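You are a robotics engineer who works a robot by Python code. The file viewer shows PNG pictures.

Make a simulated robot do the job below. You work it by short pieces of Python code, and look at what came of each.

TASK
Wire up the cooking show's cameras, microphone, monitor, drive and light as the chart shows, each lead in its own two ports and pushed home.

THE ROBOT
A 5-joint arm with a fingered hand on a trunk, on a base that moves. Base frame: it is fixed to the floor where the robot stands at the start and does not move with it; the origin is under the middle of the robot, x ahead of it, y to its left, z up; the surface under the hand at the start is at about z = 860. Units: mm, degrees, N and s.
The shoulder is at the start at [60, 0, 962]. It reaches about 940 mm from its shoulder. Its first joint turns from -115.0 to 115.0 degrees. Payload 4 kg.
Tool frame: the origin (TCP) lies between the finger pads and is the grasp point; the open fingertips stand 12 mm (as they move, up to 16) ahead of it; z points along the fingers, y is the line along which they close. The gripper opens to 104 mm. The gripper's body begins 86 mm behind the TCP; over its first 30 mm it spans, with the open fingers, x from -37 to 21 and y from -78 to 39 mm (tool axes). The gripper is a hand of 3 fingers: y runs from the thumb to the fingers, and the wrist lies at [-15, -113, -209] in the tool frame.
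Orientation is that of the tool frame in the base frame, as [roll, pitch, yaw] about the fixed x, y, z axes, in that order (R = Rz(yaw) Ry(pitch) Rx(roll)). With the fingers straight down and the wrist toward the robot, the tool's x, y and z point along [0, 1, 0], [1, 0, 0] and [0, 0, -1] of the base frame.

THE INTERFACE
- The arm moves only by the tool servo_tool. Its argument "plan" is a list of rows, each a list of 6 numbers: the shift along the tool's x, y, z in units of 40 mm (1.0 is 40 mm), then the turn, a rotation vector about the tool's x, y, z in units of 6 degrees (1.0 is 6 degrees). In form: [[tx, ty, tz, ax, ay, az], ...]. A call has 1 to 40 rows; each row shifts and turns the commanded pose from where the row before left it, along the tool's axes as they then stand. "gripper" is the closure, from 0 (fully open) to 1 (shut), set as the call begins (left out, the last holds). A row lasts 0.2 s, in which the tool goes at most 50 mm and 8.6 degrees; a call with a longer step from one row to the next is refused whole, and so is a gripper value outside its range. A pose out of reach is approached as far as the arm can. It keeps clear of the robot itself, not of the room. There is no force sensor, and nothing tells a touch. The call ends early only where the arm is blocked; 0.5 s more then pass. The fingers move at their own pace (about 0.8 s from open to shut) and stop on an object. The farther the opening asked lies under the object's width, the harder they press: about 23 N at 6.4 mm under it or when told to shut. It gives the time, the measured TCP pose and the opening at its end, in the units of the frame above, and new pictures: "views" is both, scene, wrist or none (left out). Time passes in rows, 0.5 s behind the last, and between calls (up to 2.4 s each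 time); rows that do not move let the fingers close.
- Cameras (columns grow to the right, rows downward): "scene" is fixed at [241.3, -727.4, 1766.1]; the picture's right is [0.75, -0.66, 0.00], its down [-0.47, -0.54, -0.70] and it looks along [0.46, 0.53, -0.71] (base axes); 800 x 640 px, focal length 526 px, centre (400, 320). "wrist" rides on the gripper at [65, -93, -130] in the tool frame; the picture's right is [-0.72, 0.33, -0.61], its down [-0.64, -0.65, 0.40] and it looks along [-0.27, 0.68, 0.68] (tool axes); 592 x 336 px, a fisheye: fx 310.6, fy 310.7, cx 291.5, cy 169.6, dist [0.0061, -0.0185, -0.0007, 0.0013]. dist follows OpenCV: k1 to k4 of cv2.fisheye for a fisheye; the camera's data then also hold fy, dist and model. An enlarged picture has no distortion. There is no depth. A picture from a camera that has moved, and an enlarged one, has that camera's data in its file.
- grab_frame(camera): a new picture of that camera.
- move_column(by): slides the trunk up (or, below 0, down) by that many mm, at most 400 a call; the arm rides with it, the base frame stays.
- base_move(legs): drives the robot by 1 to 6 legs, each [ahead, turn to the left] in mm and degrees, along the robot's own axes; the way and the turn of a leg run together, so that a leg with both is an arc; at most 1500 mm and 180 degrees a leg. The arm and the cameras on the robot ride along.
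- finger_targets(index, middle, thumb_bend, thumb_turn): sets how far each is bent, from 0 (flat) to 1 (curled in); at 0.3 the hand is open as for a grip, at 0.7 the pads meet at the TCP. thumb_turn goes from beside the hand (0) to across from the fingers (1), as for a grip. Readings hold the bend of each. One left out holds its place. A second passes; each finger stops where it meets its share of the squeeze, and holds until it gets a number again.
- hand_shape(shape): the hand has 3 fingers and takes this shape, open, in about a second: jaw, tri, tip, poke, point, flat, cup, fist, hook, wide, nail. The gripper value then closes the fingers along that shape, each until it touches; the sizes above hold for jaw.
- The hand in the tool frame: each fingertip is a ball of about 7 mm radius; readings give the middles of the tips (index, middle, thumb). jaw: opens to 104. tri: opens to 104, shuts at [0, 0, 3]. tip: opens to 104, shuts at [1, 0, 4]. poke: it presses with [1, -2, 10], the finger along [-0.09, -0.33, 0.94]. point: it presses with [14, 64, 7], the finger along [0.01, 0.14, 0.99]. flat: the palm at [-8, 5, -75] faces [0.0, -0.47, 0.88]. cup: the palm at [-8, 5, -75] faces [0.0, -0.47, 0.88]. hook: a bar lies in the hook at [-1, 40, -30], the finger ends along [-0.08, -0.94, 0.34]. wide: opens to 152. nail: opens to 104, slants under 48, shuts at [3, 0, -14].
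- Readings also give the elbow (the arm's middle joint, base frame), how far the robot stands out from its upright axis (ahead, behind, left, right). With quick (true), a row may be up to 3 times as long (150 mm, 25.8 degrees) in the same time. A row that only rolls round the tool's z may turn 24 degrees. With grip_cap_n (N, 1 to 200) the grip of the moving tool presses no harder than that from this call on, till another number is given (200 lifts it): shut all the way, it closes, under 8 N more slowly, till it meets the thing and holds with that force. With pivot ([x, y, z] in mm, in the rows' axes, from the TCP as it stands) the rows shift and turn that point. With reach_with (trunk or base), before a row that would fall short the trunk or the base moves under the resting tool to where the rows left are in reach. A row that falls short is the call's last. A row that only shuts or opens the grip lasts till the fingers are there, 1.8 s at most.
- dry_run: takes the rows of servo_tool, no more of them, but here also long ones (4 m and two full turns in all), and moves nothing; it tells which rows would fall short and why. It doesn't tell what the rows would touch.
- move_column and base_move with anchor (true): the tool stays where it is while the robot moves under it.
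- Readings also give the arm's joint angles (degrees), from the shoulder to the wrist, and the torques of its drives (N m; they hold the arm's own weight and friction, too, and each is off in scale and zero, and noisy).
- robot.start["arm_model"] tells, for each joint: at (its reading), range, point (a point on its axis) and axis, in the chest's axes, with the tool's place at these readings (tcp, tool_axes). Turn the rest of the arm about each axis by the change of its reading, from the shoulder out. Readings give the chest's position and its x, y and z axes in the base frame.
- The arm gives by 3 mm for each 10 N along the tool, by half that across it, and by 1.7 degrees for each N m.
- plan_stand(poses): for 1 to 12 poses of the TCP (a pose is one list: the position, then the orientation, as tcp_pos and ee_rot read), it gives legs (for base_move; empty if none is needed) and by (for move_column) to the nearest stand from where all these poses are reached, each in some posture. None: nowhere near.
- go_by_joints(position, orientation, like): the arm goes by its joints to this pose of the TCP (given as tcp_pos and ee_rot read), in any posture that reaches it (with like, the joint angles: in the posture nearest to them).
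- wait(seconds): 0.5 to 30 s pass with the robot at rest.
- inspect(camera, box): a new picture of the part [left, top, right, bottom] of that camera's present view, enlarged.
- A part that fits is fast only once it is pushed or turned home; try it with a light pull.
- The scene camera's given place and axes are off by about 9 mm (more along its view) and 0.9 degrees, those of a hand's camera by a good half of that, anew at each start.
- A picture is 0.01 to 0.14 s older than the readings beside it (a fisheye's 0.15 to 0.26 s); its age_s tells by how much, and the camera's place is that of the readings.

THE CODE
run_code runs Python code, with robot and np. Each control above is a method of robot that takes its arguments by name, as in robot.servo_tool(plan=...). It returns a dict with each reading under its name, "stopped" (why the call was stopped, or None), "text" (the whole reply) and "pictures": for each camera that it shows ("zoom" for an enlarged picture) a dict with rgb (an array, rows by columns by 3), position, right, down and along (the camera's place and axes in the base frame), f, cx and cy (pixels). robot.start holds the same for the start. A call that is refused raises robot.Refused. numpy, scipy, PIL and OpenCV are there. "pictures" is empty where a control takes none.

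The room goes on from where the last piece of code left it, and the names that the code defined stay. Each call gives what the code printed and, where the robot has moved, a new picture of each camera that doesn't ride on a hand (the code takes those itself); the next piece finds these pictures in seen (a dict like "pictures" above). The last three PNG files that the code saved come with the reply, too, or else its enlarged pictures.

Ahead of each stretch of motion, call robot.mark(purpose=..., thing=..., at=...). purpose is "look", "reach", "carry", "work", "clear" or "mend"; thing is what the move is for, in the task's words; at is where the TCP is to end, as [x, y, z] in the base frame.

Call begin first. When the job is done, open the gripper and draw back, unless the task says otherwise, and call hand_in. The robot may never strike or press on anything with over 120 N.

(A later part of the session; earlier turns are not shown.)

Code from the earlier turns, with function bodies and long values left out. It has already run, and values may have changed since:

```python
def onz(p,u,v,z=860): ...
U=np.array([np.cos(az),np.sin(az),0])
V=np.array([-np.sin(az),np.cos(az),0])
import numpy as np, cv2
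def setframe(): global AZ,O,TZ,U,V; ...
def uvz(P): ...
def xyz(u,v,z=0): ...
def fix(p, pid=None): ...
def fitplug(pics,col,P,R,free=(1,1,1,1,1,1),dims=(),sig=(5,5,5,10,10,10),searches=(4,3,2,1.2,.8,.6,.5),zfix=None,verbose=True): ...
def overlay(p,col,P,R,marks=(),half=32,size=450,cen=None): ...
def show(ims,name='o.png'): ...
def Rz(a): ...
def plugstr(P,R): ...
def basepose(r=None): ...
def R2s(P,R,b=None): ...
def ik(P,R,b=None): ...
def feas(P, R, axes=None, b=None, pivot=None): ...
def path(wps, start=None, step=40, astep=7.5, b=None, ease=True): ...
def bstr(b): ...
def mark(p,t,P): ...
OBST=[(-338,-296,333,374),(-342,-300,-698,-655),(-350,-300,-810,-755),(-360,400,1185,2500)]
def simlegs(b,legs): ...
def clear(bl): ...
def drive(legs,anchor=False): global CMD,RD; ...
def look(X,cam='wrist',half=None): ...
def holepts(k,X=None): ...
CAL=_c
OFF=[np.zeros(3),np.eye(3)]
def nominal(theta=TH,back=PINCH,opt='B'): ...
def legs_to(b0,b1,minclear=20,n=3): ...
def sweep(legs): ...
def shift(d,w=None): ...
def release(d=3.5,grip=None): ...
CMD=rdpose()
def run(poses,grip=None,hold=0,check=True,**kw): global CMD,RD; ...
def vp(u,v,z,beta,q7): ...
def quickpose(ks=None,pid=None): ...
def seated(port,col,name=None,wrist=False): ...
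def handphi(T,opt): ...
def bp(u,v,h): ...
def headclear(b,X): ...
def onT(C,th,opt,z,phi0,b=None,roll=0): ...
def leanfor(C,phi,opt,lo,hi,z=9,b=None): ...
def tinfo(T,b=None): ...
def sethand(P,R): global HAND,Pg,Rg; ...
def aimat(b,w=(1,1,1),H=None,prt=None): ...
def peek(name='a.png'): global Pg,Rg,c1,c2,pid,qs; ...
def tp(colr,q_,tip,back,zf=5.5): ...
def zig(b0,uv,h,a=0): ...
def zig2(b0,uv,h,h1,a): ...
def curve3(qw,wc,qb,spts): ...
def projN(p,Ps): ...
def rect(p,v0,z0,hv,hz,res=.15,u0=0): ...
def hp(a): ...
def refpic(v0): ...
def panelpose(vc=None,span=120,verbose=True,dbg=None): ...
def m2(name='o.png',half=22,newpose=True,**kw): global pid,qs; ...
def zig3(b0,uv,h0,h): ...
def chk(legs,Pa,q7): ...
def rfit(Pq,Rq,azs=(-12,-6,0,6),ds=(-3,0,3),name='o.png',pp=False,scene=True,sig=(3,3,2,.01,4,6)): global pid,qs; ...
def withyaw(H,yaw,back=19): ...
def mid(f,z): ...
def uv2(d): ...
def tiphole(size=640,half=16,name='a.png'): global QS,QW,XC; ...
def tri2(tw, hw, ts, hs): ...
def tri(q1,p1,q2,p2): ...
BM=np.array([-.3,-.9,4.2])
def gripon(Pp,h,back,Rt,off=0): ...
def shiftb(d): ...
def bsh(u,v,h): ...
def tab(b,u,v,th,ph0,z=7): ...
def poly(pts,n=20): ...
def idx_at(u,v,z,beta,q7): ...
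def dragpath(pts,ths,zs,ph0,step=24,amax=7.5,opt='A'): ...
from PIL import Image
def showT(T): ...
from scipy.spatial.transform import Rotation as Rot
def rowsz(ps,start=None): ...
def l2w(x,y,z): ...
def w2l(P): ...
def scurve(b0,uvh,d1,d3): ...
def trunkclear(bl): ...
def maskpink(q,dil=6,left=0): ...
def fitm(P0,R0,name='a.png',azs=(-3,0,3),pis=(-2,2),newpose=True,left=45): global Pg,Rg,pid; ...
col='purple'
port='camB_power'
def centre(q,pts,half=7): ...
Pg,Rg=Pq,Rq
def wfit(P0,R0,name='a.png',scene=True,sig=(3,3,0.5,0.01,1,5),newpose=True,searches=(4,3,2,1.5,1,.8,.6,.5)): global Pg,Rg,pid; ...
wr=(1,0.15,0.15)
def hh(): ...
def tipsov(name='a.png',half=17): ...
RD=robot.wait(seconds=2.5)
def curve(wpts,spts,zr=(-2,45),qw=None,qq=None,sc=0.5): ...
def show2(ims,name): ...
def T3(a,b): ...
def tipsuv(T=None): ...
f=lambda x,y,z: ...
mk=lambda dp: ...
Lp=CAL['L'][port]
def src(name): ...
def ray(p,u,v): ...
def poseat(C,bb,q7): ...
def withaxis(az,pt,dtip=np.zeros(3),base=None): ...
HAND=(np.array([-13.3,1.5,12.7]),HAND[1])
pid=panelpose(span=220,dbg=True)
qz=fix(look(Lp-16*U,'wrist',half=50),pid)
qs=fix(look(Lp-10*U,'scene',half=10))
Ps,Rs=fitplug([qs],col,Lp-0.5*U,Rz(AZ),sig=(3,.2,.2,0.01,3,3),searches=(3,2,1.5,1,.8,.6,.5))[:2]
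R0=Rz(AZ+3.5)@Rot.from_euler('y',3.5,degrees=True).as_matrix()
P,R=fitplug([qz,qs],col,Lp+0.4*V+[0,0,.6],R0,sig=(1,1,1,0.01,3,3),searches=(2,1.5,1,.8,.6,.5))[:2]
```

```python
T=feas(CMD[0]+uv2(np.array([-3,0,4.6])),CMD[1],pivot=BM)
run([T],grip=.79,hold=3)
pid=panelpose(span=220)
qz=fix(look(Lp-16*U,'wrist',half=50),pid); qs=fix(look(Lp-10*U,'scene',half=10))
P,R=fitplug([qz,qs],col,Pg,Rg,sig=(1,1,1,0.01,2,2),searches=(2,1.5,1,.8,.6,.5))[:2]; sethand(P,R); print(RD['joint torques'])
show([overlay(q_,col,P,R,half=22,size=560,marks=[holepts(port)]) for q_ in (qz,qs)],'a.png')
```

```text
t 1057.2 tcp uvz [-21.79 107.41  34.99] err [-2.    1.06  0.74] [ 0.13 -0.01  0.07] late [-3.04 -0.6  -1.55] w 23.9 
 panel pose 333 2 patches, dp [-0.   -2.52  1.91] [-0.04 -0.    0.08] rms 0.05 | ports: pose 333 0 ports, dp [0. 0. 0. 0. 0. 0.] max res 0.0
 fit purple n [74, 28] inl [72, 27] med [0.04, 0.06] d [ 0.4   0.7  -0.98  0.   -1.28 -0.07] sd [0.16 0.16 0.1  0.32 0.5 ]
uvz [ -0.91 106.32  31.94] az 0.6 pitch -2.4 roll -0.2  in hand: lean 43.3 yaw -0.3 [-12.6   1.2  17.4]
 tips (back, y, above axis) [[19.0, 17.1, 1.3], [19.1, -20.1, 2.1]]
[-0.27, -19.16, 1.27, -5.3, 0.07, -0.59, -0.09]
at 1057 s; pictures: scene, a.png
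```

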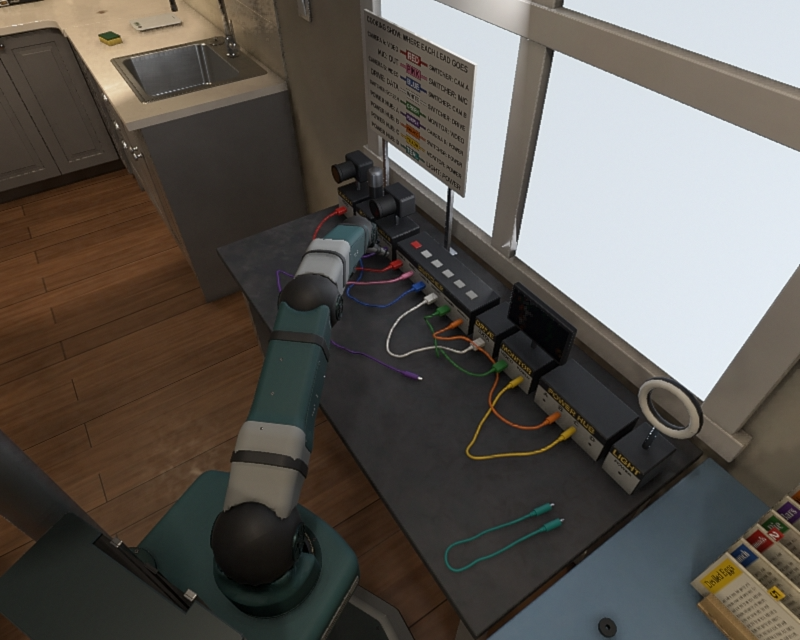

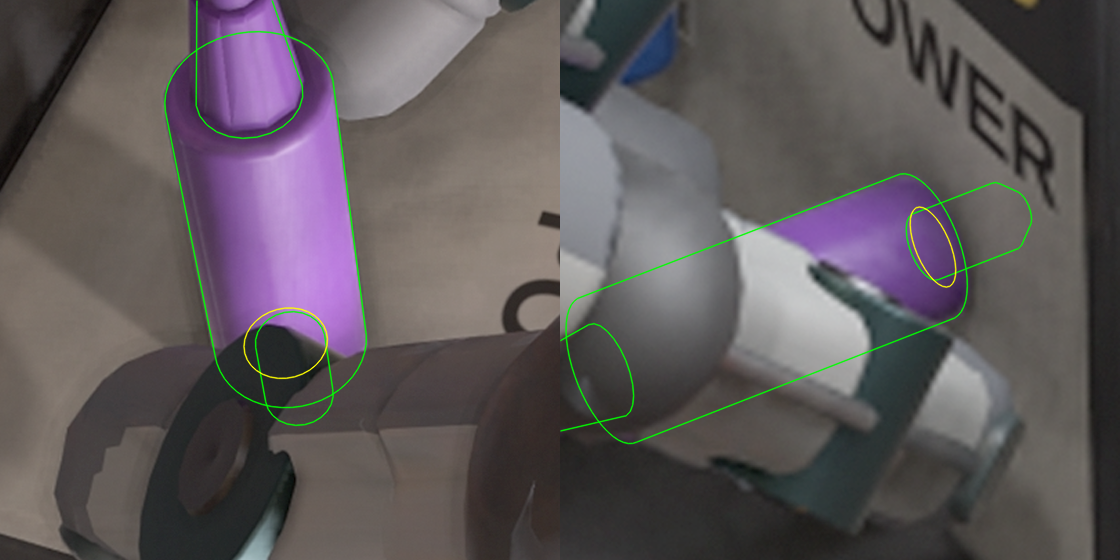

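```python
T=feas(CMD[0]+uv2(np.array([0.5,0,-1.9])),CMD[1],pivot=BM)
run([T],hold=1)
mark('work','purple lead, press plug home in camera B power',CMD[0]+8*U)
HAND=(np.array([-13.,0.5,15.]),HAND[1])
ps=[CMD,CMD,CMD]+[shift(uv2(np.array([k,-.17*k,0.0]))) for k in (2,4.5,7,8.5)]
run(ps,grip=1.0,hold=1,grip_cap_n=18); print(np.round(RD['fingertips'],1),RD['joint torques'])
pid=panelpose(span=220)
qz=fix(look(Lp-16*U,'wrist',half=50),pid); qs=fix(look(Lp-10*U,'scene',half=10))
P,R=fitplug([qz,qs],col,Pg,Rg,sig=(1,1,1,0.01,2,2),searches=(2,1.5,1,.8,.6,.5))[:2]; sethand(P,R)
show([overlay(q_,col,P,R,half=22,size=560,marks=[holepts(port)]) for q_ in (qz,qs)],'a.png')
```

```text
t 1057.9 tcp uvz [-19.91 107.48  32.57] err [-0.61  1.13  0.22] [ 0.08  0.1  -0.06] late [-1.36  0.14 -0.67] w 23.4 
t 1060.5 tcp uvz [-16.25 106.75  31.84] err [-5.46  1.8  -0.51] [0.14 0.03 0.14] late [-1.59 -0.97 -1.39] w 8.8 
[[  3.6   8.5   4.3]
 [ -8.6  -1.6 -58.6]
 [  2.  -10.4   1.9]] [11.58, -21.72, 1.25, -7.0, 0.08, -1.59, -0.44]
 panel pose 334 11 patches, dp [ 0.14 -0.04  2.67] [-0.   -0.01 -0.  ] rms 0.12 | ports: pose 334 0 ports, dp [0. 0. 0. 0. 0. 0.] max res 0.0
 fit purple n [45, 28] inl [39, 25] med [0.09, 0.07] d [ 0.1  -0.85  0.64  0.    0.09 -0.99] sd [0.21 0.26 0.18 0.62 0.67]
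uvz [ -0.77 105.21  32.56] az -0.4 pitch -2.5 roll -0.2  in hand: lean 43.4 yaw -1.2 [-10.2  -1.7  11.6]
 tips (back, y, above axis) [[15.3, 10.2, -4.2], [15.3, -8.7, -1.4]]
at 1060 s; pictures: scene, a.png
```

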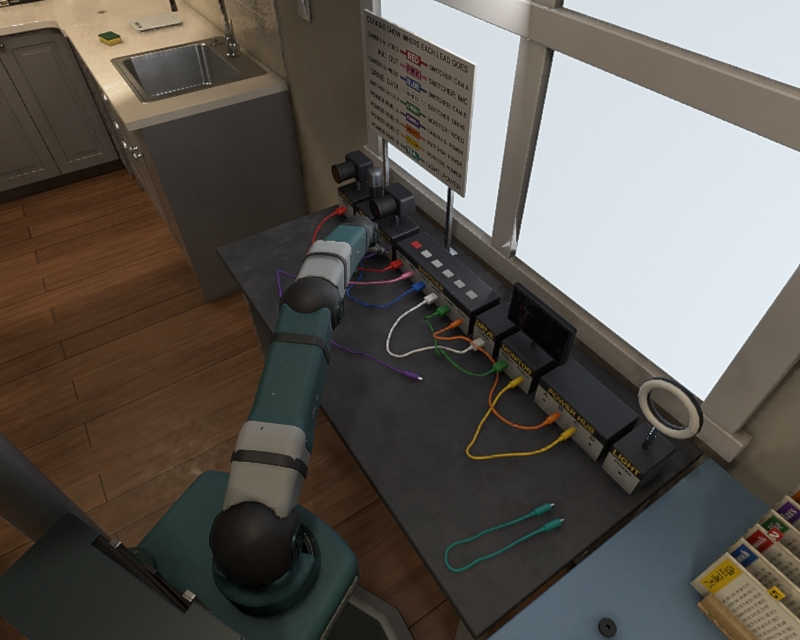

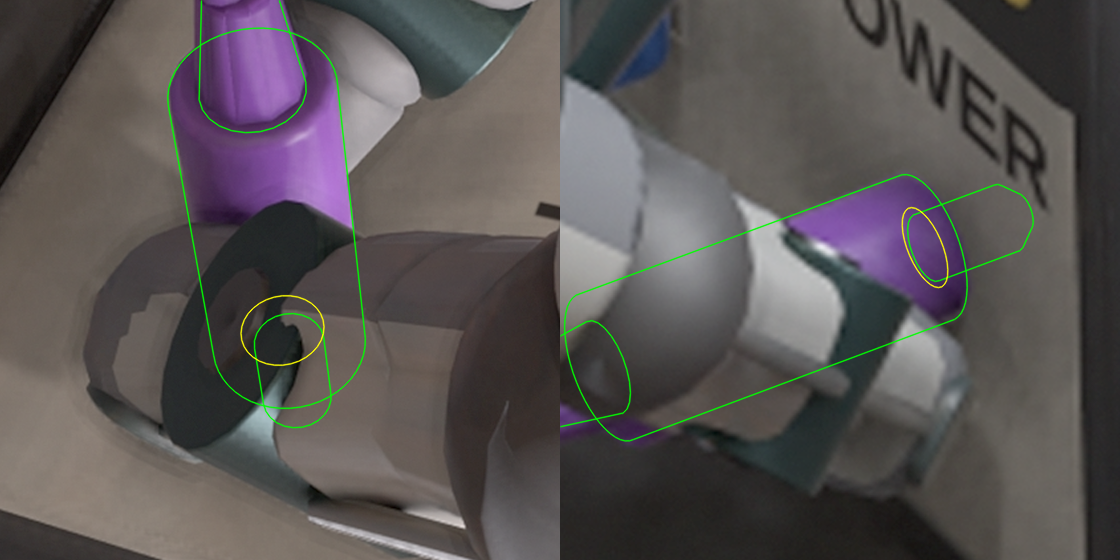

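```python
mark('work','purple lead, light pull at camera B power',CMD[0]-10*U)
ps=[shift(uv2(np.array([-k,.2*k,0.06*k]))) for k in (4,8,10.5)]
run(ps,hold=1,grip_cap_n=12); print(np.round(RD['fingertips'],1),RD['joint torques'])
qs=fix(look(Lp-10*U,'scene',half=10))
Ps,Rs=fitplug([qs],col,Lp-0.5*U,Rz(AZ),sig=(3,.2,.2,0.01,3,3),searches=(3,2,1.5,1,.8,.6,.5))[:2]; print(plugstr(Ps,Rs))
show([overlay(qs,col,Ps,Rs,half=22,size=560,marks=[holepts(port)])],'a.png')
```

```text
t 1061.5 tcp uvz [-18.8  107.85  32.74] err [ 2.5   0.83 -0.28] [ 0.1  -0.22  0.02] late [-0.65  1.16 -0.4 ] w 6.3 
[[  0.2   9.7   3. ]
 [ -8.5  -1.8 -59. ]
 [  0.4 -11.1   3. ]] [-4.52, -20.15, 1.36, -5.24, 0.03, -0.42, 0.03]
 fit purple n [30] inl [29] med [0.09] d [0.8  0.15 0.16 0.   0.69 1.24] sd [0.22 0.17 0.17 2.03 2.1 ]
uvz [  0.29 107.13  31.28] az 1.2 pitch -0.7 roll 0.0
at 1061 s; pictures: scene, a.png
```

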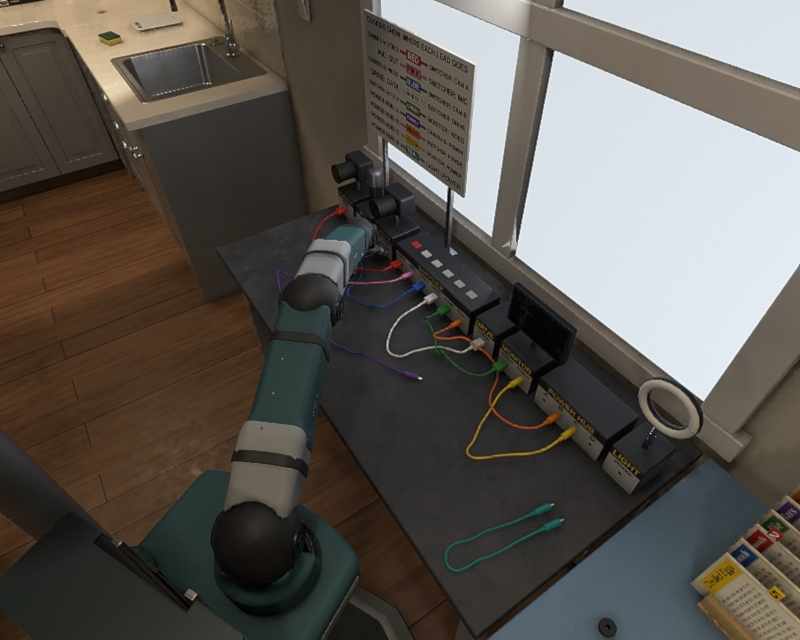

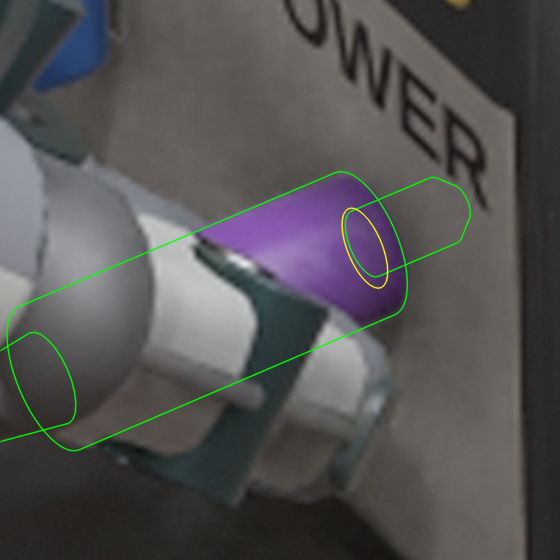

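```python
release(2.5,grip=.77)
bb,q7,_,_=R2s(*CMD)
w1=vp(-34,107,58,bb,q7); w2=vp(-110,20,125,bb-6,q7*.8); w3=vp(-200,-170,190,40,-20)
mark('clear','purple lead, plug in camera B power',w3[0])
ps=path([w1,w2,w3],step=35); print(rowsz(ps)); run(ps,hold=1)
seated(port,col)
qs=fix(look(xyz(-200,0,0),'scene',half=125)); Image.fromarray(qs['rgb']).save('a.png')
qs2=fix(look(xyz(-150,-400,0),'scene',half=125)); Image.fromarray(qs2['rgb']).save('b.png')
print(src('scurve'),src('legs_to'),src('drive'),src('aimat'),src('bsh'),src('bp'),src('sweep'),src('trunkclear'),src('headclear'),src('clear'),src('simlegs'),src('chk'))
```

```text
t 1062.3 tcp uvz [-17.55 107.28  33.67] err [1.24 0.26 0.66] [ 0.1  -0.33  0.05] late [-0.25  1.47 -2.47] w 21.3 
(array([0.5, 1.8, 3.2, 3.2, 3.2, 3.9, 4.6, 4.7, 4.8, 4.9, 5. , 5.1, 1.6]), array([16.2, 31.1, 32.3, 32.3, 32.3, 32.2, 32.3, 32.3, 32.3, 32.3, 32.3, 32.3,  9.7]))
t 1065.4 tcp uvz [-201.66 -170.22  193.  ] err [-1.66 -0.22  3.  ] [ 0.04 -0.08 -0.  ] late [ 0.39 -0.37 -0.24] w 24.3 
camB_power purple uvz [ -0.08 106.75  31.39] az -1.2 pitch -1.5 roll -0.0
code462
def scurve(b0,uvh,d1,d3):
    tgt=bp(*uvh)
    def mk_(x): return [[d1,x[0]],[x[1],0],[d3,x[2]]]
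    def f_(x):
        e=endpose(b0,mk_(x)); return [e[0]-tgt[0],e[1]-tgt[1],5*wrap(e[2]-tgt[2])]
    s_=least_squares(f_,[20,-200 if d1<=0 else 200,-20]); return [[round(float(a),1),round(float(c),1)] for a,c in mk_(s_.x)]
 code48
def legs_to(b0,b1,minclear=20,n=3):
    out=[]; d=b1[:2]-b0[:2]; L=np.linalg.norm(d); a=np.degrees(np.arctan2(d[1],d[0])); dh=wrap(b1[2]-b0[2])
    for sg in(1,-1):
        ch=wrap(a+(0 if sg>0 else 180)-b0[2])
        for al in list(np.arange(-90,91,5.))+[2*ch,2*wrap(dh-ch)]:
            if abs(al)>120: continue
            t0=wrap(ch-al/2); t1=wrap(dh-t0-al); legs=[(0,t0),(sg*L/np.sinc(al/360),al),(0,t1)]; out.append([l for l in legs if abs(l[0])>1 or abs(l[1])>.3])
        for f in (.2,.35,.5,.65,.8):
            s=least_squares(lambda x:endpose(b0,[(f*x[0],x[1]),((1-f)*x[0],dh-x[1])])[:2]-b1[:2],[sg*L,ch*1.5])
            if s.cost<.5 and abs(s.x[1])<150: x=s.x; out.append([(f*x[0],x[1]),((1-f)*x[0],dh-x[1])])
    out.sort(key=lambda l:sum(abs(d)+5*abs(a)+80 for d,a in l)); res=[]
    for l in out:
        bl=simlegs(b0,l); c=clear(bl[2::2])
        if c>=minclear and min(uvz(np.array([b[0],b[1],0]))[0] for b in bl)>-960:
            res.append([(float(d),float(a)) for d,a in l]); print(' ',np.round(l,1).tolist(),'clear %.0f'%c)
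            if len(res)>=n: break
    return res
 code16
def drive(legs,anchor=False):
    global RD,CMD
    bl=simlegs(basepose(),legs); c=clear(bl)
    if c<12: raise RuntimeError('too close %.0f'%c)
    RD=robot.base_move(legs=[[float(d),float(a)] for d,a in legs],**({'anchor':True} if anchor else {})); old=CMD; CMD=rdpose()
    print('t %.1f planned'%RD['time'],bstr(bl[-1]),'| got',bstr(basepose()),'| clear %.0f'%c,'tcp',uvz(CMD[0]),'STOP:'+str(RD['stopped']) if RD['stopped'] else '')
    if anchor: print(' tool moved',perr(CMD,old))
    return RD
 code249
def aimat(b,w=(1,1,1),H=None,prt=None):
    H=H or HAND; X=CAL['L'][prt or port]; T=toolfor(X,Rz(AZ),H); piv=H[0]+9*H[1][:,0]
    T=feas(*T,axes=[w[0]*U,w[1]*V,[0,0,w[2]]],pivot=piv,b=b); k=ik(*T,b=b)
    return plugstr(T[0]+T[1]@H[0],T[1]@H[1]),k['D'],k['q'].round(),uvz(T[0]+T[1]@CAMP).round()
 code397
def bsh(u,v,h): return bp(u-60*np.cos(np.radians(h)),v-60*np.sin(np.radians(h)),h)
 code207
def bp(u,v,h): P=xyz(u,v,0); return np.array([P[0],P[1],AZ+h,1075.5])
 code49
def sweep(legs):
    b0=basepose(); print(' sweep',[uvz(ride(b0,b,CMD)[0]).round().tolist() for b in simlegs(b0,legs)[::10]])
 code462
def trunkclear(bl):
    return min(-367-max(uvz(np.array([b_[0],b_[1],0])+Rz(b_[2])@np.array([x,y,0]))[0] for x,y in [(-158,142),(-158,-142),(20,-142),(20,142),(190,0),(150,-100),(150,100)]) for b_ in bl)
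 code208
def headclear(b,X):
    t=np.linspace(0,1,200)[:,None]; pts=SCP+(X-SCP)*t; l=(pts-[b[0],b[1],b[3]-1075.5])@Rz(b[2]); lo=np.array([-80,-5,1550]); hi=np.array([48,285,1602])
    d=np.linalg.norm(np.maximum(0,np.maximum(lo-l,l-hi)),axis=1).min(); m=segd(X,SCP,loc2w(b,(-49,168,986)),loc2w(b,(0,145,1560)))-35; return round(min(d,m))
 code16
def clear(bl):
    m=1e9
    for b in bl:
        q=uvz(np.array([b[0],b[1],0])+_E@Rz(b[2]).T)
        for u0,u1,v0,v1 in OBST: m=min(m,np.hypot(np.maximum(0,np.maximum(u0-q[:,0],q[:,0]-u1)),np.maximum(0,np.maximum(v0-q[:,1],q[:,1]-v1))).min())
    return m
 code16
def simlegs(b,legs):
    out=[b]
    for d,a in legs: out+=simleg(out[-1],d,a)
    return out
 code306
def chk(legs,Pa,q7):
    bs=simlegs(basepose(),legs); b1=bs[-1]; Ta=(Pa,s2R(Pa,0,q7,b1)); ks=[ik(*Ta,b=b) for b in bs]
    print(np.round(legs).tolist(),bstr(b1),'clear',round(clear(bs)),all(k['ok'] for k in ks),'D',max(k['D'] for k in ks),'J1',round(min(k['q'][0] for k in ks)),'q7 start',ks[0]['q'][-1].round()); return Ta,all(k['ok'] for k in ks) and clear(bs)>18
at 1065 s; pictures: scene, a.png, b.png
```

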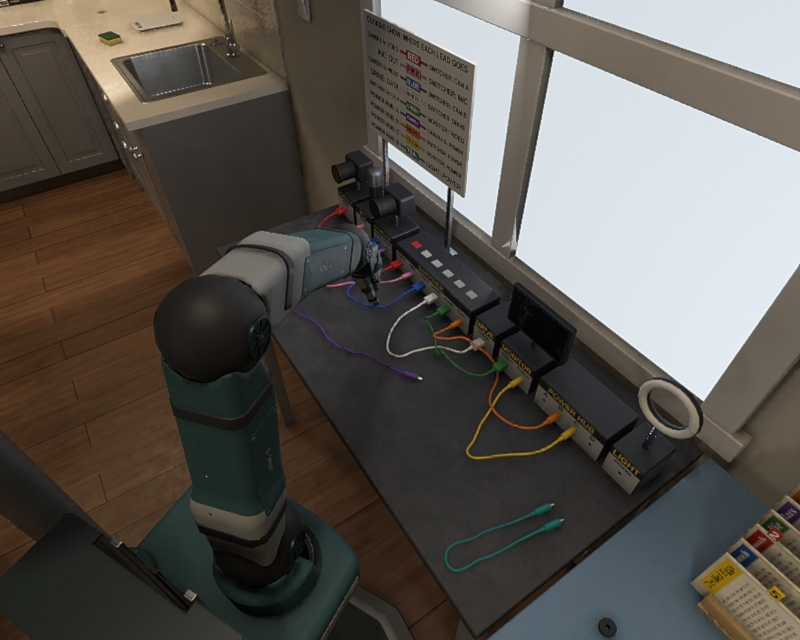

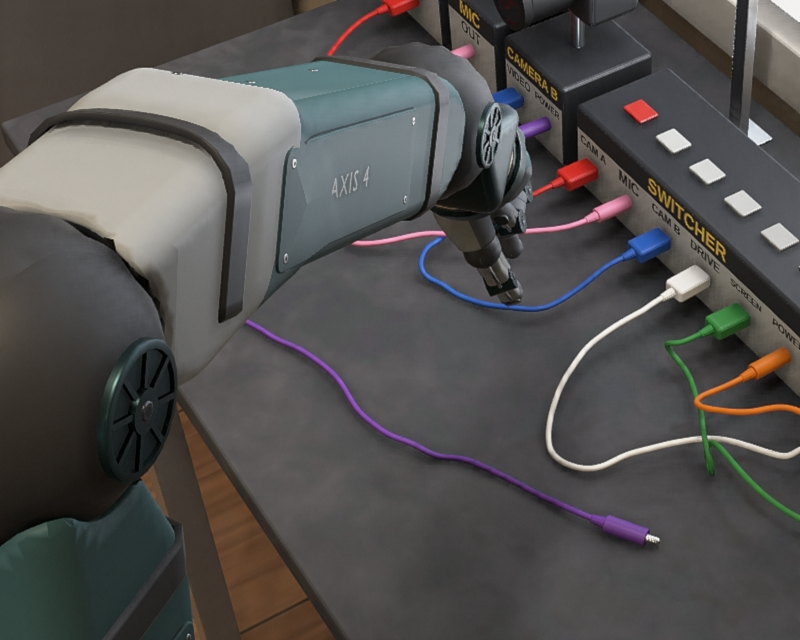

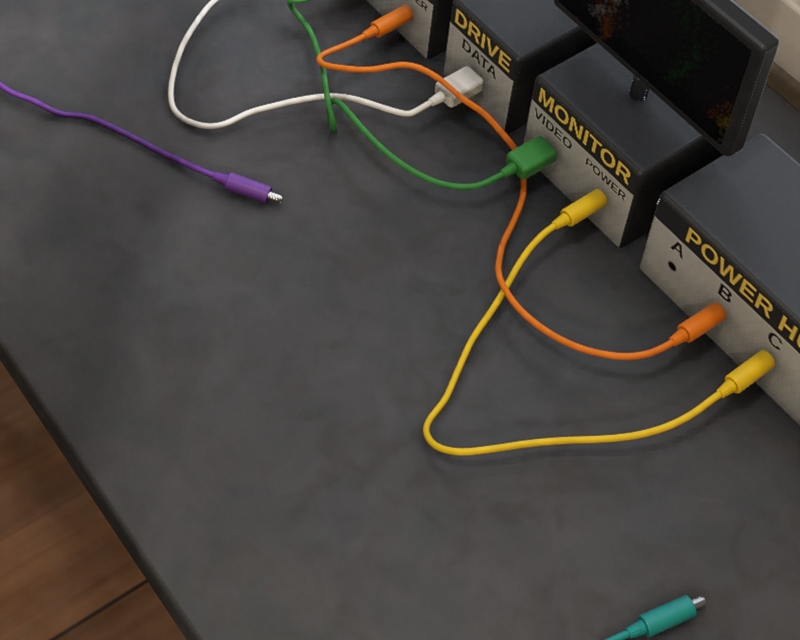

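```python
pid=quickpose()
qwf=fix(robot.grab_frame(camera='wrist')['pictures']['wrist'],pid)
Image.fromarray(qwf['rgb']).resize((1184,672),Image.LANCZOS).save('b.png')
port='hubA'; Lp=CAL['L'][port]
PB,RB,ov=tp('purple',qs2,(281,198),(228,181),zf=6)
print('yellow',[uvz(onz(qs2,*p,TZ+2.5)).round().tolist() for p in [(505,290),(470,345),(452,385),(435,410),(427,428),(435,444),(460,451),(520,445),(600,440)]])
print('orange',[uvz(onz(qs2,*p,TZ+18)).round().tolist() for p in [(520,205),(500,265),(520,310),(570,345),(625,357),(670,343)]])
print('white',[uvz(onz(qs2,*p,TZ+2.5)).round().tolist() for p in [(185,45),(172,95),(185,120),(212,126),(250,112),(300,100)]])
print('purple',[uvz(onz(qs,*p,TZ+2.5)).round().tolist() for p in [(250,324),(300,348),(340,385),(370,422),(420,448),(470,460),(530,490),(590,517)]])
print(OBST, bstr(basepose()))
```

```text
pose 335 0 ports, dp [0. 0. 0. 0. 0. 0.] max res 0.0
purple uvz [-166.3  -274.52    6.11] az -58.1 pitch 0.3 roll 0.0
yellow [[-83.0, -419.0, 2.0], [-128.0, -438.0, 2.0], [-155.0, -454.0, 2.0], [-174.0, -462.0, 2.0], [-186.0, -469.0, 2.0], [-189.0, -480.0, 3.0], [-179.0, -492.0, 3.0], [-147.0, -508.0, 2.0], [-106.0, -532.0, 3.0]]
orange [[-40.0, -381.0, 18.0], [-81.0, -410.0, 18.0], [-93.0, -443.0, 18.0], [-84.0, -479.0, 18.0], [-62.0, -504.0, 18.0], [-33.0, -512.0, 18.0]]
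white [[-137.0, -126.0, 3.0], [-171.0, -162.0, 2.0], [-176.0, -186.0, 2.0], [-163.0, -201.0, 2.0], [-134.0, -205.0, 2.0], [-98.0, -216.0, 2.0]]
purple [[-298.0, 60.0, 2.0], [-278.0, 17.0, 2.0], [-270.0, -34.0, 2.0], [-269.0, -78.0, 2.0], [-252.0, -119.0, 2.0], [-228.0, -148.0, 2.0], [-208.0, -194.0, 3.0], [-186.0, -237.0, 2.0]]
[(-338, -300, 344, 386), (-339, -300, -702, -661), (-350, -300, -810, -755), (-360, 400, 1185, 2500)] u -636 v -529 head 27.2 z 1076
at 1065 s; pictures: b.png
```

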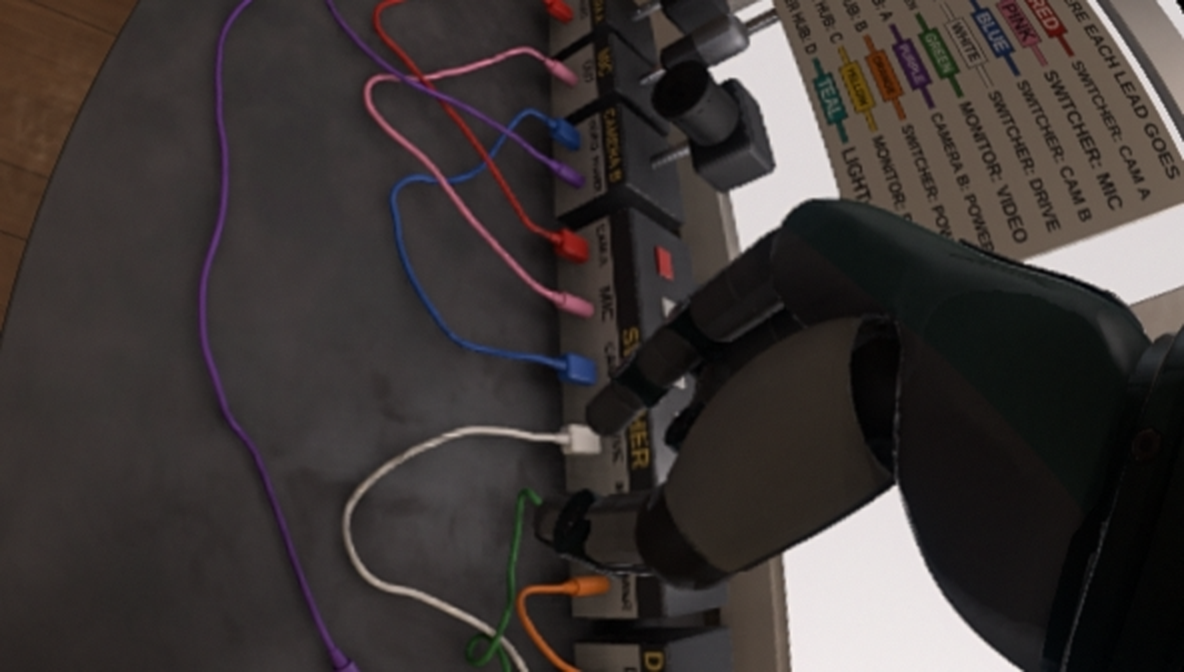

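```python
b0=basepose(); CB=(PB-15*RB[:,0])[:2]
Hn=nominal(46,15,'A'); Hn2=nominal(52,15,'A')
for v in (-840,-880,-920):
  for h in (-20,0,20,40,60):
    # nearest u with clearance
    for u in range(-590,-720,-5):
        b=bp(u,v,h)
        if clear([b])>=20 and trunkclear([b])>=15: break
    try:
        ln=leanfor(CB,-58,'A',-35,20,b=b); T=onT(CB,ln,'A',5,-58,b); k=ik(*T,b=b)
        a=aimat(b,wr,Hn,'hubA'); a2=aimat(b,wr,Hn2,'hubA')
        print(u,v,h,'head',headclear(b,Lp),headclear(b,xyz(-200,-420,0)),'| grasp lean %.0f D %d J1 %d'%(ln,k['D'],k['q'][0]),'|',a[0][-28:],a[1],'|',a2[0][-10:],a2[1])
    except Exception as ex: print(u,v,h,ex)
```

```text
-665 -840 -20 head 101 70 | grasp lean -16 D 609 J1 -71 | az -0.5 pitch 0.3 roll -16.2 553 | roll -14.1 534
-660 -840 0 head 121 97 | grasp lean -15 D 588 J1 -51 | az -0.6 pitch 0.3 roll -17.4 536 | roll -15.4 518
-660 -840 20 head 127 109 | grasp lean -14 D 575 J1 -30 | az -0.6 pitch 0.3 roll -19.1 531 | roll -17.5 513
-670 -840 40 head 137 119 | grasp lean -13 D 577 J1 -8 | az -0.6 pitch 0.4 roll -21.4 543 | roll -20.3 525
-680 -840 60 head 154 135 | grasp lean -11 D 587 J1 14 | az -0.6 pitch 0.4 roll -23.4 562 | roll -22.7 544
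-660 -880 -20 head 84 52 | grasp lean -18 D 635 J1 -73 | az -0.5 pitch 0.3 roll -12.8 566 | roll -10.0 547
-650 -880 0 head 113 88 | grasp lean -18 D 611 J1 -53 | az -0.5 pitch 0.3 roll -13.6 545 | roll -10.9 526
-650 -880 20 head 130 113 | grasp lean -17 D 598 J1 -32 | az -0.5 pitch 0.3 roll -15.5 539 | roll -13.2 520
-660 -880 40 head 140 127 | grasp lean -15 D 599 J1 -10 | az -0.6 pitch 0.3 roll -18.0 550 | roll -16.2 531
-670 -880 60 head 152 137 | grasp lean -13 D 607 J1 11 | az -0.6 pitch 0.4 roll -20.2 568 | roll -18.8 550
-650 -920 -20 head 64 30 | grasp lean -20 D 660 J1 -76 |  az -0.4 pitch 0.2 roll -9.0 577 |  roll -5.3 557
-640 -920 0 head 104 78 | grasp lean -20 D 635 J1 -56 |  az -0.4 pitch 0.2 roll -9.7 554 |  roll -6.1 535
-640 -920 20 head 134 117 | grasp lean -19 D 622 J1 -34 | az -0.4 pitch 0.2 roll -11.6 548 |  roll -8.5 529
-640 -920 40 head 146 136 | grasp lean -17 D 615 J1 -13 | az -0.5 pitch 0.3 roll -13.8 549 | roll -11.1 530
-650 -920 60 head 153 144 | grasp lean -15 D 622 J1 8 | az -0.5 pitch 0.3 roll -16.3 567 | roll -14.1 548
at 1065 s; pictures: none, as the robot has not moved
```

```python
print(src('nbclear'))
for v in (-980,-1010,-1040):
  for h in (0,20,40,60):
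    for u in range(-560,-720,-5):
        b=bp(u,v,h)
        if clear([b])>=20 and trunkclear([b])>=15: break
    try:
        ln=leanfor(CB,-58,'A',-38,10,b=b); T=onT(CB,ln,'A',5,-58,b); k=ik(*T,b=b)
        s='%d %d %d head %d %d %d| grasp lean %.0f D %d'%(u,v,h,headclear(b,Lp),headclear(b,CAL['L']['light']),headclear(b,xyz(-170,-630,0)),ln,k['D'])
        for prt in ('hubA','hubD','light'):
            a=aimat(b,wr,Hn,prt); s+=' | %s %s D%d J4 %d'%(prt,a[0][-10:],a[1],a[2][2])
        T=onT(xyz(-172,-640,0)[:2],50,'A',5,0,b); k=ik(*T,b=b); s+=' | teal phi %.0f J %s'%(handphi(T,'A'),k['q'].round())
        print(s)
    except Exception as ex: print(u,v,h,ex)
```

```text
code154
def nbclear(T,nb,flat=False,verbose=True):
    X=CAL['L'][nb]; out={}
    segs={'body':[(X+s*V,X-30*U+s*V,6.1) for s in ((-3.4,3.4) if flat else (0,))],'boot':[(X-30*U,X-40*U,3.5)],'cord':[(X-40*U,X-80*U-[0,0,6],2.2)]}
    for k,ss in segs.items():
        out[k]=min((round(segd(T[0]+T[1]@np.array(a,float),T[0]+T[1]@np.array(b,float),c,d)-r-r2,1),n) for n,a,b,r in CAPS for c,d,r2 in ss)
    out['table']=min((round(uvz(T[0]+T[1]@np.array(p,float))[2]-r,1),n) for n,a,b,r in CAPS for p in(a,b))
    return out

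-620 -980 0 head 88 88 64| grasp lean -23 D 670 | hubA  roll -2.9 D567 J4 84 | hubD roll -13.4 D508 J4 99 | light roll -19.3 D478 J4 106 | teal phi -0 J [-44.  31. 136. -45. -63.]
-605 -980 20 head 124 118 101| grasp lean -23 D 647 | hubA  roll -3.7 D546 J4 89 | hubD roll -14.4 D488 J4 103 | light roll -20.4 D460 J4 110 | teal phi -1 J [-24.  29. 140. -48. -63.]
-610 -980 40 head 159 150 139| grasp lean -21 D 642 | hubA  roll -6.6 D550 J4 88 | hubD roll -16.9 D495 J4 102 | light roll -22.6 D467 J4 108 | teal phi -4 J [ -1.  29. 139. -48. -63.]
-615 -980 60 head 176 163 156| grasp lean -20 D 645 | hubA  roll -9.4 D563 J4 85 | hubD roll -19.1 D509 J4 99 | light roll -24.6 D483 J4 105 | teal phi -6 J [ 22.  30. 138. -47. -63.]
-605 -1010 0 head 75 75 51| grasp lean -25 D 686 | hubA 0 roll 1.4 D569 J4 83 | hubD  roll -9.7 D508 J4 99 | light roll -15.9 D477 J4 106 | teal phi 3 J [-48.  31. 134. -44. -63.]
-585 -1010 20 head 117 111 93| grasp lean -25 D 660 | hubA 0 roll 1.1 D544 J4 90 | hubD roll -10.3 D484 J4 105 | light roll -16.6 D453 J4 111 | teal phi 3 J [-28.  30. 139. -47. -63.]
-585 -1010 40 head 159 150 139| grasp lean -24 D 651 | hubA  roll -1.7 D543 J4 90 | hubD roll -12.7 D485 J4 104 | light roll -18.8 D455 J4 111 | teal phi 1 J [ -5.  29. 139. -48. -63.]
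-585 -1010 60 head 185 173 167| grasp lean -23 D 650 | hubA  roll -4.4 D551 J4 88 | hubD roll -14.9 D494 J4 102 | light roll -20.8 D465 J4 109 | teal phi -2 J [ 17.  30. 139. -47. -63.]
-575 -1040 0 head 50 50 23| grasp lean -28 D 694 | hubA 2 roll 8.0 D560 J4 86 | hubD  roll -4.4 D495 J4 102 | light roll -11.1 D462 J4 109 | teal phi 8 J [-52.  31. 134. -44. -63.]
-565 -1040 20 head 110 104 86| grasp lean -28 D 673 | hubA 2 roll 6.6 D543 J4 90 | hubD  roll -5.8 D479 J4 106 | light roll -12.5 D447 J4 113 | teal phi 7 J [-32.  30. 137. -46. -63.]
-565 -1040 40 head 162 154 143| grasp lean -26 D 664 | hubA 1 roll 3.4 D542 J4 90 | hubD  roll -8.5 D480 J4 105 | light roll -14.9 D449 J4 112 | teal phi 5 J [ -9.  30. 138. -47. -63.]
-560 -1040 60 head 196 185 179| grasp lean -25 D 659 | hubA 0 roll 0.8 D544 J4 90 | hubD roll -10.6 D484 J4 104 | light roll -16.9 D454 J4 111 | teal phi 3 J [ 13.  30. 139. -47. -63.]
at 1065 s; pictures: none, as the robot has not moved
```

```python
tg=(-605,-1028,48)
cands=[]
for d1 in (-60,-100,-140,-180,-220):
  for d3 in (0.1,40,80,120,160,-60,-120):
    try:
        l=scurve(b0,tg,d1,d3); bl=simlegs(b0,l); c=clear(bl[1:]); tc=trunkclear(bl); umin=min(uvz(np.array([b[0],b[1],0]))[0] for b in bl)
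        cands.append((sum(abs(d)+5*abs(a) for d,a in l),l,round(c),round(tc),round(umin)))
    except Exception as ex: pass
for c in sorted(cands,key=lambda c:c[0]):
    if c[2]>=15 and c[3]>=10: print(c)
print(clear([b0]))
r=legs_to(b0,bp(*tg),minclear=15)
```

```text
(1416.4, [[-220.0, 74.5], [-434.9, 0.0], [120.0, -53.8]], 20, 63, -727)
(1437.5, [[-180.0, 70.0], [-501.5, 0.0], [160.0, -49.2]], 18, 63, -715)
(1471.3, [[-220.0, 72.5], [-470.3, 0.0], [160.0, -51.7]], 20, 63, -730)
17.86890053872537
at 1065 s; pictures: none, as the robot has not moved
```

```python
legs=[[-220.0,74.5],[-434.9,0.0],[120.0,-53.8]]
sweep(legs)
mark('reach','purple lead, plug for hub port A',PB-15*RB[:,0])
drive(legs); OFF[0]*=0; OFF[1]=np.eye(3)
print(clear([basepose()]),tinfo(CMD))
qs=fix(look(xyz(-200,30,0),'scene',half=125)); Image.fromarray(qs['rgb']).save('a.png')
```

```text
sweep [[-200.0, -170.0, 190.0], [-581.0, -57.0, 190.0], [-953.0, -198.0, 190.0], [-909.0, -411.0, 190.0], [-865.0, -624.0, 190.0], [-605.0, -516.0, 190.0], [-324.0, -538.0, 190.0]]
t 1073.7 planned u -605 v -1028 head 47.9 z 1076 | got u -607 v -1034 head 48.4 z 1075 | clear 18 tcp [-330.83 -544.13  192.99] 
54.44982758356253 tcp [-331. -544.  193.] D 423 ok True q [-13.   4. 118.  18. -20.] beta 40 cam [-440. -619.  304.]
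at 1074 s; pictures: scene, a.png
```

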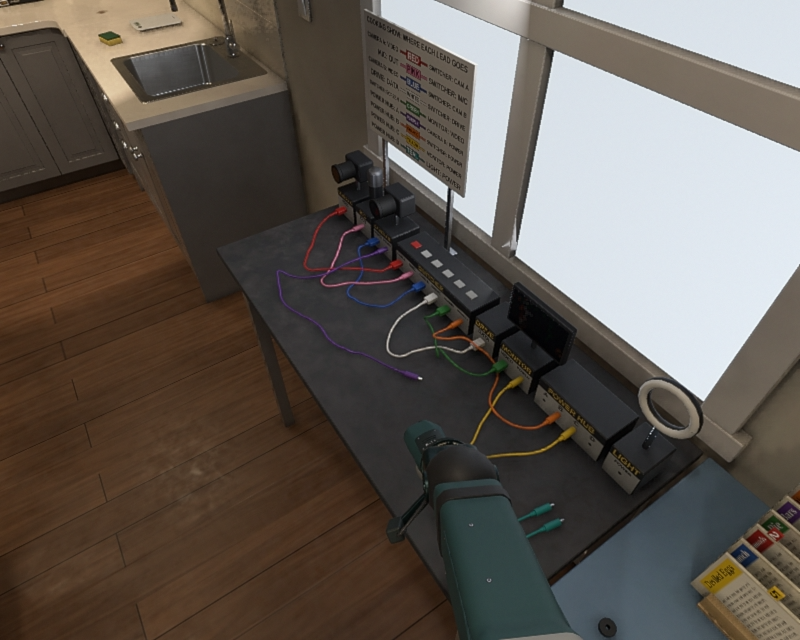

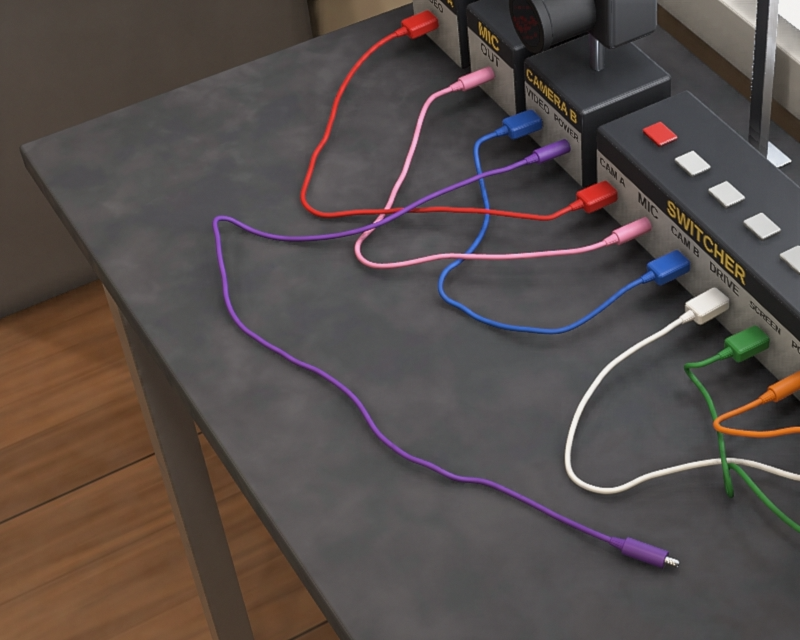

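```python
pp=[(535,158,30),(480,178,24),(400,212,15),(340,233,9),(280,238,3),(240,228,3),(218,218,3),(222,265,2),(230,315,2),(270,345,2),(320,372,2),(355,398,2),(375,432,2),(420,462,2),(480,481,2),(540,508,2),(610,540,4)]
W_=np.array([uvz(onz(qs,x,y,TZ+z)) for x,y,z in pp]); print(W_.round().tolist(),np.linalg.norm(np.diff(W_,axis=0),axis=1).sum())
CB=(PB-15*RB[:,0])[:2]
ln=leanfor(CB,-58,'A',-38,10); print(ln)
Tg=onT(CB,ln,'A',5,-58); showT(Tg)
Tp=onT(CB,ln,'A',38,-58); showT(Tp)
bb,q7,_,_=R2s(*Tp); b_,q_,_,_=R2s(*CMD)
w1=vp(-225,-365,115,.35*b_+.65*bb,.35*q_+.65*q7)
ps=path([w1,Tp],step=35); print(rowsz(ps))
mark('reach','purple lead, plug for hub port A',Tg[0])
run(ps,grip=.78,hold=3)
wfit(PB,RB,sig=(3,3,2,0.01,.3,4)); print(tipsuv())
```

```text
[[-29.0, 109.0, 30.0], [-76.0, 119.0, 24.0], [-147.0, 128.0, 15.0], [-196.0, 139.0, 9.0], [-237.0, 167.0, 3.0], [-258.0, 196.0, 3.0], [-268.0, 218.0, 3.0], [-289.0, 165.0, 2.0], [-308.0, 109.0, 2.0], [-296.0, 62.0, 2.0], [-278.0, 15.0, 2.0], [-268.0, -23.0, 2.0], [-272.0, -61.0, 2.0], [-259.0, -104.0, 2.0], [-233.0, -143.0, 2.0], [-211.0, -187.0, 2.0], [-187.0, -239.0, 4.0]] 770.5998990851753
-22.944963075072195
tcp [-174. -262.    9.] D 682 ok True q [-11.  73.  37.  28.  35.] beta 43 cam [-258. -305.  154.] z [-0.21  0.33 -0.92] y [0.85 0.53 0.  ] x [-0.49  0.78  0.39]
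tcp [-174. -262.   42.] D 682 ok True q [-11.  70.  37.  31.  35.] beta 43 cam [-258. -305.  187.] z [-0.21  0.33 -0.92] y [0.85 0.53 0.  ] x [-0.49  0.78  0.39]
(array([2.9, 5.7, 5.7, 5.6, 5.6, 5.6, 5.5, 5. , 4.7, 4.7, 4.7, 1.4]), array([16.6, 33.2, 33.2, 33.2, 33.2, 33.2, 33.2, 33.2, 33.2, 33.2, 33.2, 10. ]))
t 1076.8 tcp uvz [-174.14 -262.4    41.48] err [-0.41 -0.77 -0.69] [-0.31 -0.22  0.32] late [-1.92  1.77  0.25] w 23.2 
 pose 336 0 ports, dp [0. 0. 0. 0. 0. 0.] max res 0.0
 fit purple n [25, 52] inl [10, 51] med [0.37, 0.02] d [ 0.59 -4.17  5.54  0.    0.03  0.14] sd [0.19 0.32 0.48 0.3  0.34]
uvz [-169.52 -277.18   11.65] az -58.0 pitch 0.3 roll 0.0  in hand: lean -22.9 yaw -0.3 [-25.3  -4.   21.8]
 tips (back, y, above axis) [[16.4, 22.9, 26.7], [16.0, -16.4, 26.8]]
 tips apart 39.3 [-0.15, -20.09, 1.25, -5.31, 0.06, -0.58, -0.14]
[array([-157. , -252.9,   38. ]), array([-190.2, -273.9,   38.1])]
at 1077 s; pictures: scene, a.png
```

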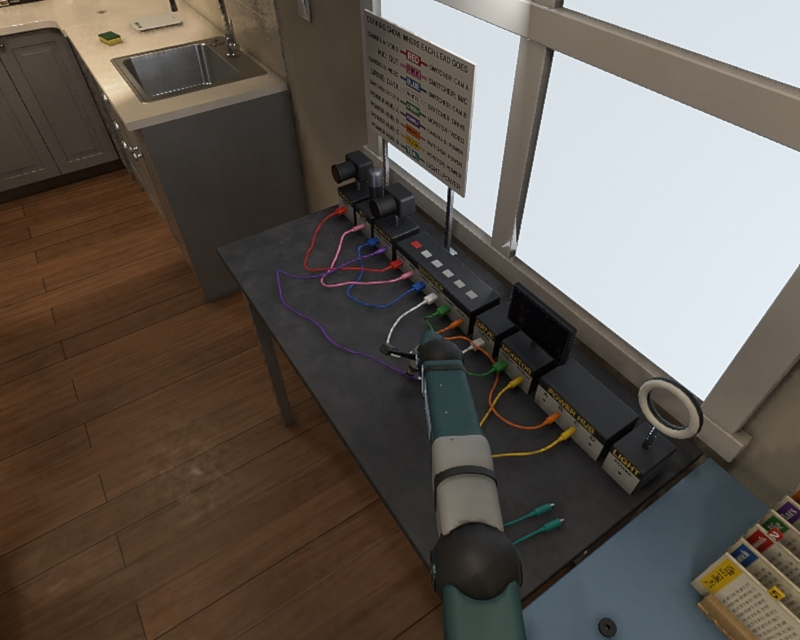

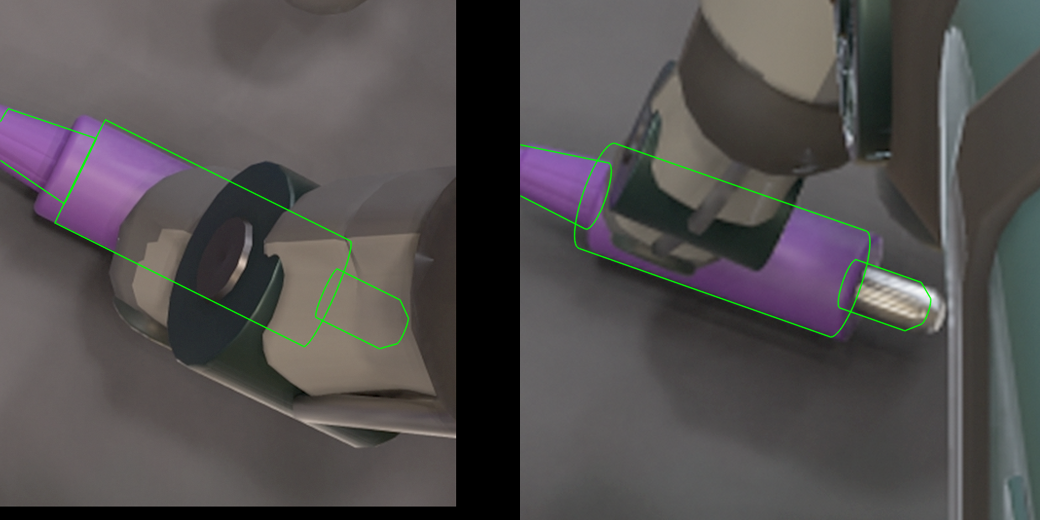

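```python
pid=panelpose(vc=-180,span=200,dbg=True)
qz=fix(look(PB-22*RB[:,0],'wrist',half=46),pid); qs=fix(look(PB-10*RB[:,0],'scene',half=12))
P,R=fitplug([qs],col,PB,RB,zfix=(TZ+6,.2),sig=(3,3,.3,0.01,.3,4))[:2]; sethand(P,R)
show([overlay(q_,col,P,R,half=34,size=560) for q_ in (qz,qs)],'a.png')
```

```text
[(np.int64(-195), 44, 0.95, np.float64(2.97), np.float64(-1.81)), (np.int64(-175), 44, 0.92, np.float64(3.21), np.float64(-1.84)), (np.int64(-165), 44, 0.93, np.float64(3.28), np.float64(-1.79)), (np.int64(-155), 44, 0.92, np.float64(3.39), np.float64(-1.87)), (np.int64(-145), 44, 0.92, np.float64(3.44), np.float64(-1.87)), (np.int64(-135), 60, 0.93, np.float64(3.45), np.float64(-1.88)), (np.int64(-115), 32, 0.85, np.float64(1.93), np.float64(-0.57)), (np.int64(-55), 60, 0.92, np.float64(-3.49), np.float64(-1.74))] [ -1.6  -1.6  -0.   -0.6   0.4   0.1   1.3   0.2   1.7   0.6   1.9   1.1  -5.3   2.3 -20.2 -17.1]
 panel pose 337 8 patches, dp [-1.29 -4.43  2.5 ] [ 0.01 -0.02  0.14] rms 1.37 | ports: pose 337 0 ports, dp [0. 0. 0. 0. 0. 0.] max res 0.0
 fit purple n [58] inl [58] med [0.04] d [ 0.39 -0.22 -0.01  0.   -0.01  0.06] sd [0.15 0.12 0.17 0.3  0.32]
uvz [-166.27 -274.95    6.1 ] az -58.0 pitch 0.3 roll 0.0  in hand: lean -22.9 yaw -0.5 [-25.4   3.3  30.5]
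 tips (back, y, above axis) [[13.1, 15.6, 34.8], [12.7, -23.7, 34.8]]
at 1077 s; pictures: a.png
```

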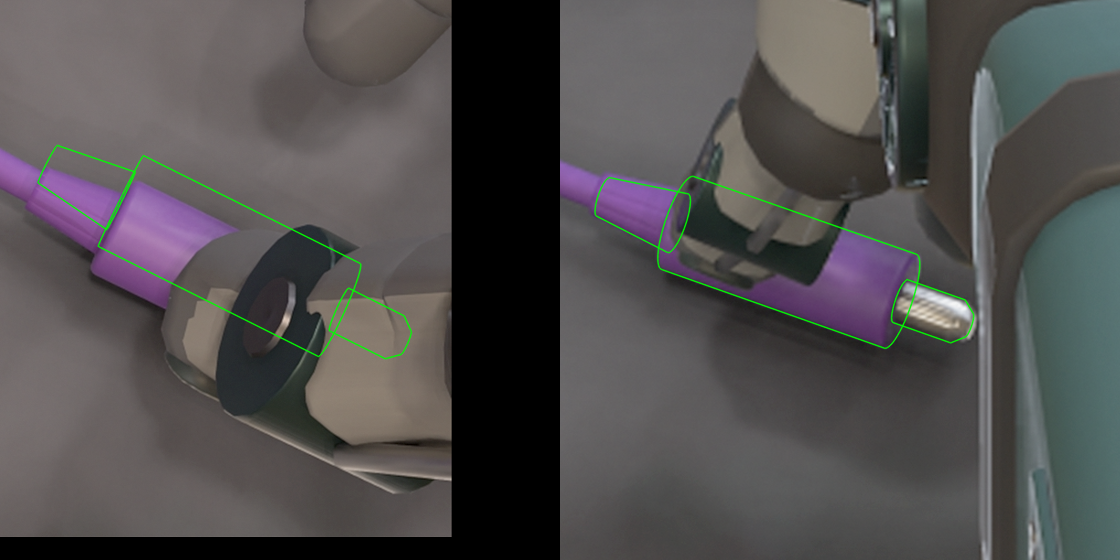

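```python
PB,RB=P,R
CB=(PB-15.5*RB[:,0])[:2]+ (0.6*(CMD[1][:,1]))[:2]
T1=onT(CB,-23,'A',9,-58)
run(path([T1],step=12),hold=2)
pid=quickpose(); CAL['dp'][pid]=np.zeros(6)
qz=fix(look(PB-22*RB[:,0],'wrist',half=46),pid); qs=fix(look(PB-10*RB[:,0],'scene',half=12))
P,R=fitplug([qz],col,PB,RB,sig=(3,3,1,0.01,.3,1),searches=(6,4,3,2,1.5,1,.8,.6,.5))[:2]; sethand(P,R); print(tipsuv(),RD['joint torques'])
show([overlay(qz,col,P,R,half=34,size=560),overlay(qs,col,PB,RB,half=34,size=560)],'a.png')
```

```text
t 1078.1 tcp uvz [-173.66 -260.52   13.59] err [-0.2   0.82  0.42] [-0.33 -0.18  0.31] late [-1.52  1.52  0.16] w 23.2 
 pose 338 0 ports, dp [0. 0. 0. 0. 0. 0.] max res 0.0
 fit purple n [66] inl [65] med [0.02] d [-2.27 -1.29  0.85  0.   -0.   -0.06] sd [0.11 0.37 0.56 0.29 0.3 ]
uvz [-168.59 -273.71    6.94] az -58.1 pitch 0.3 roll 0.0  in hand: lean -23.0 yaw -0.4 [-15.4  -2.7   0.8]
 tips (back, y, above axis) [[15.4, 21.6, 3.6], [15.0, -17.7, 3.6]]
[array([-156.9, -250.8,   10.2]), array([-190.1, -271.8,   10.3])] [-0.25, -20.16, 1.26, -5.35, 0.07, -0.56, -0.13]
at 1078 s; pictures: scene, a.png
```

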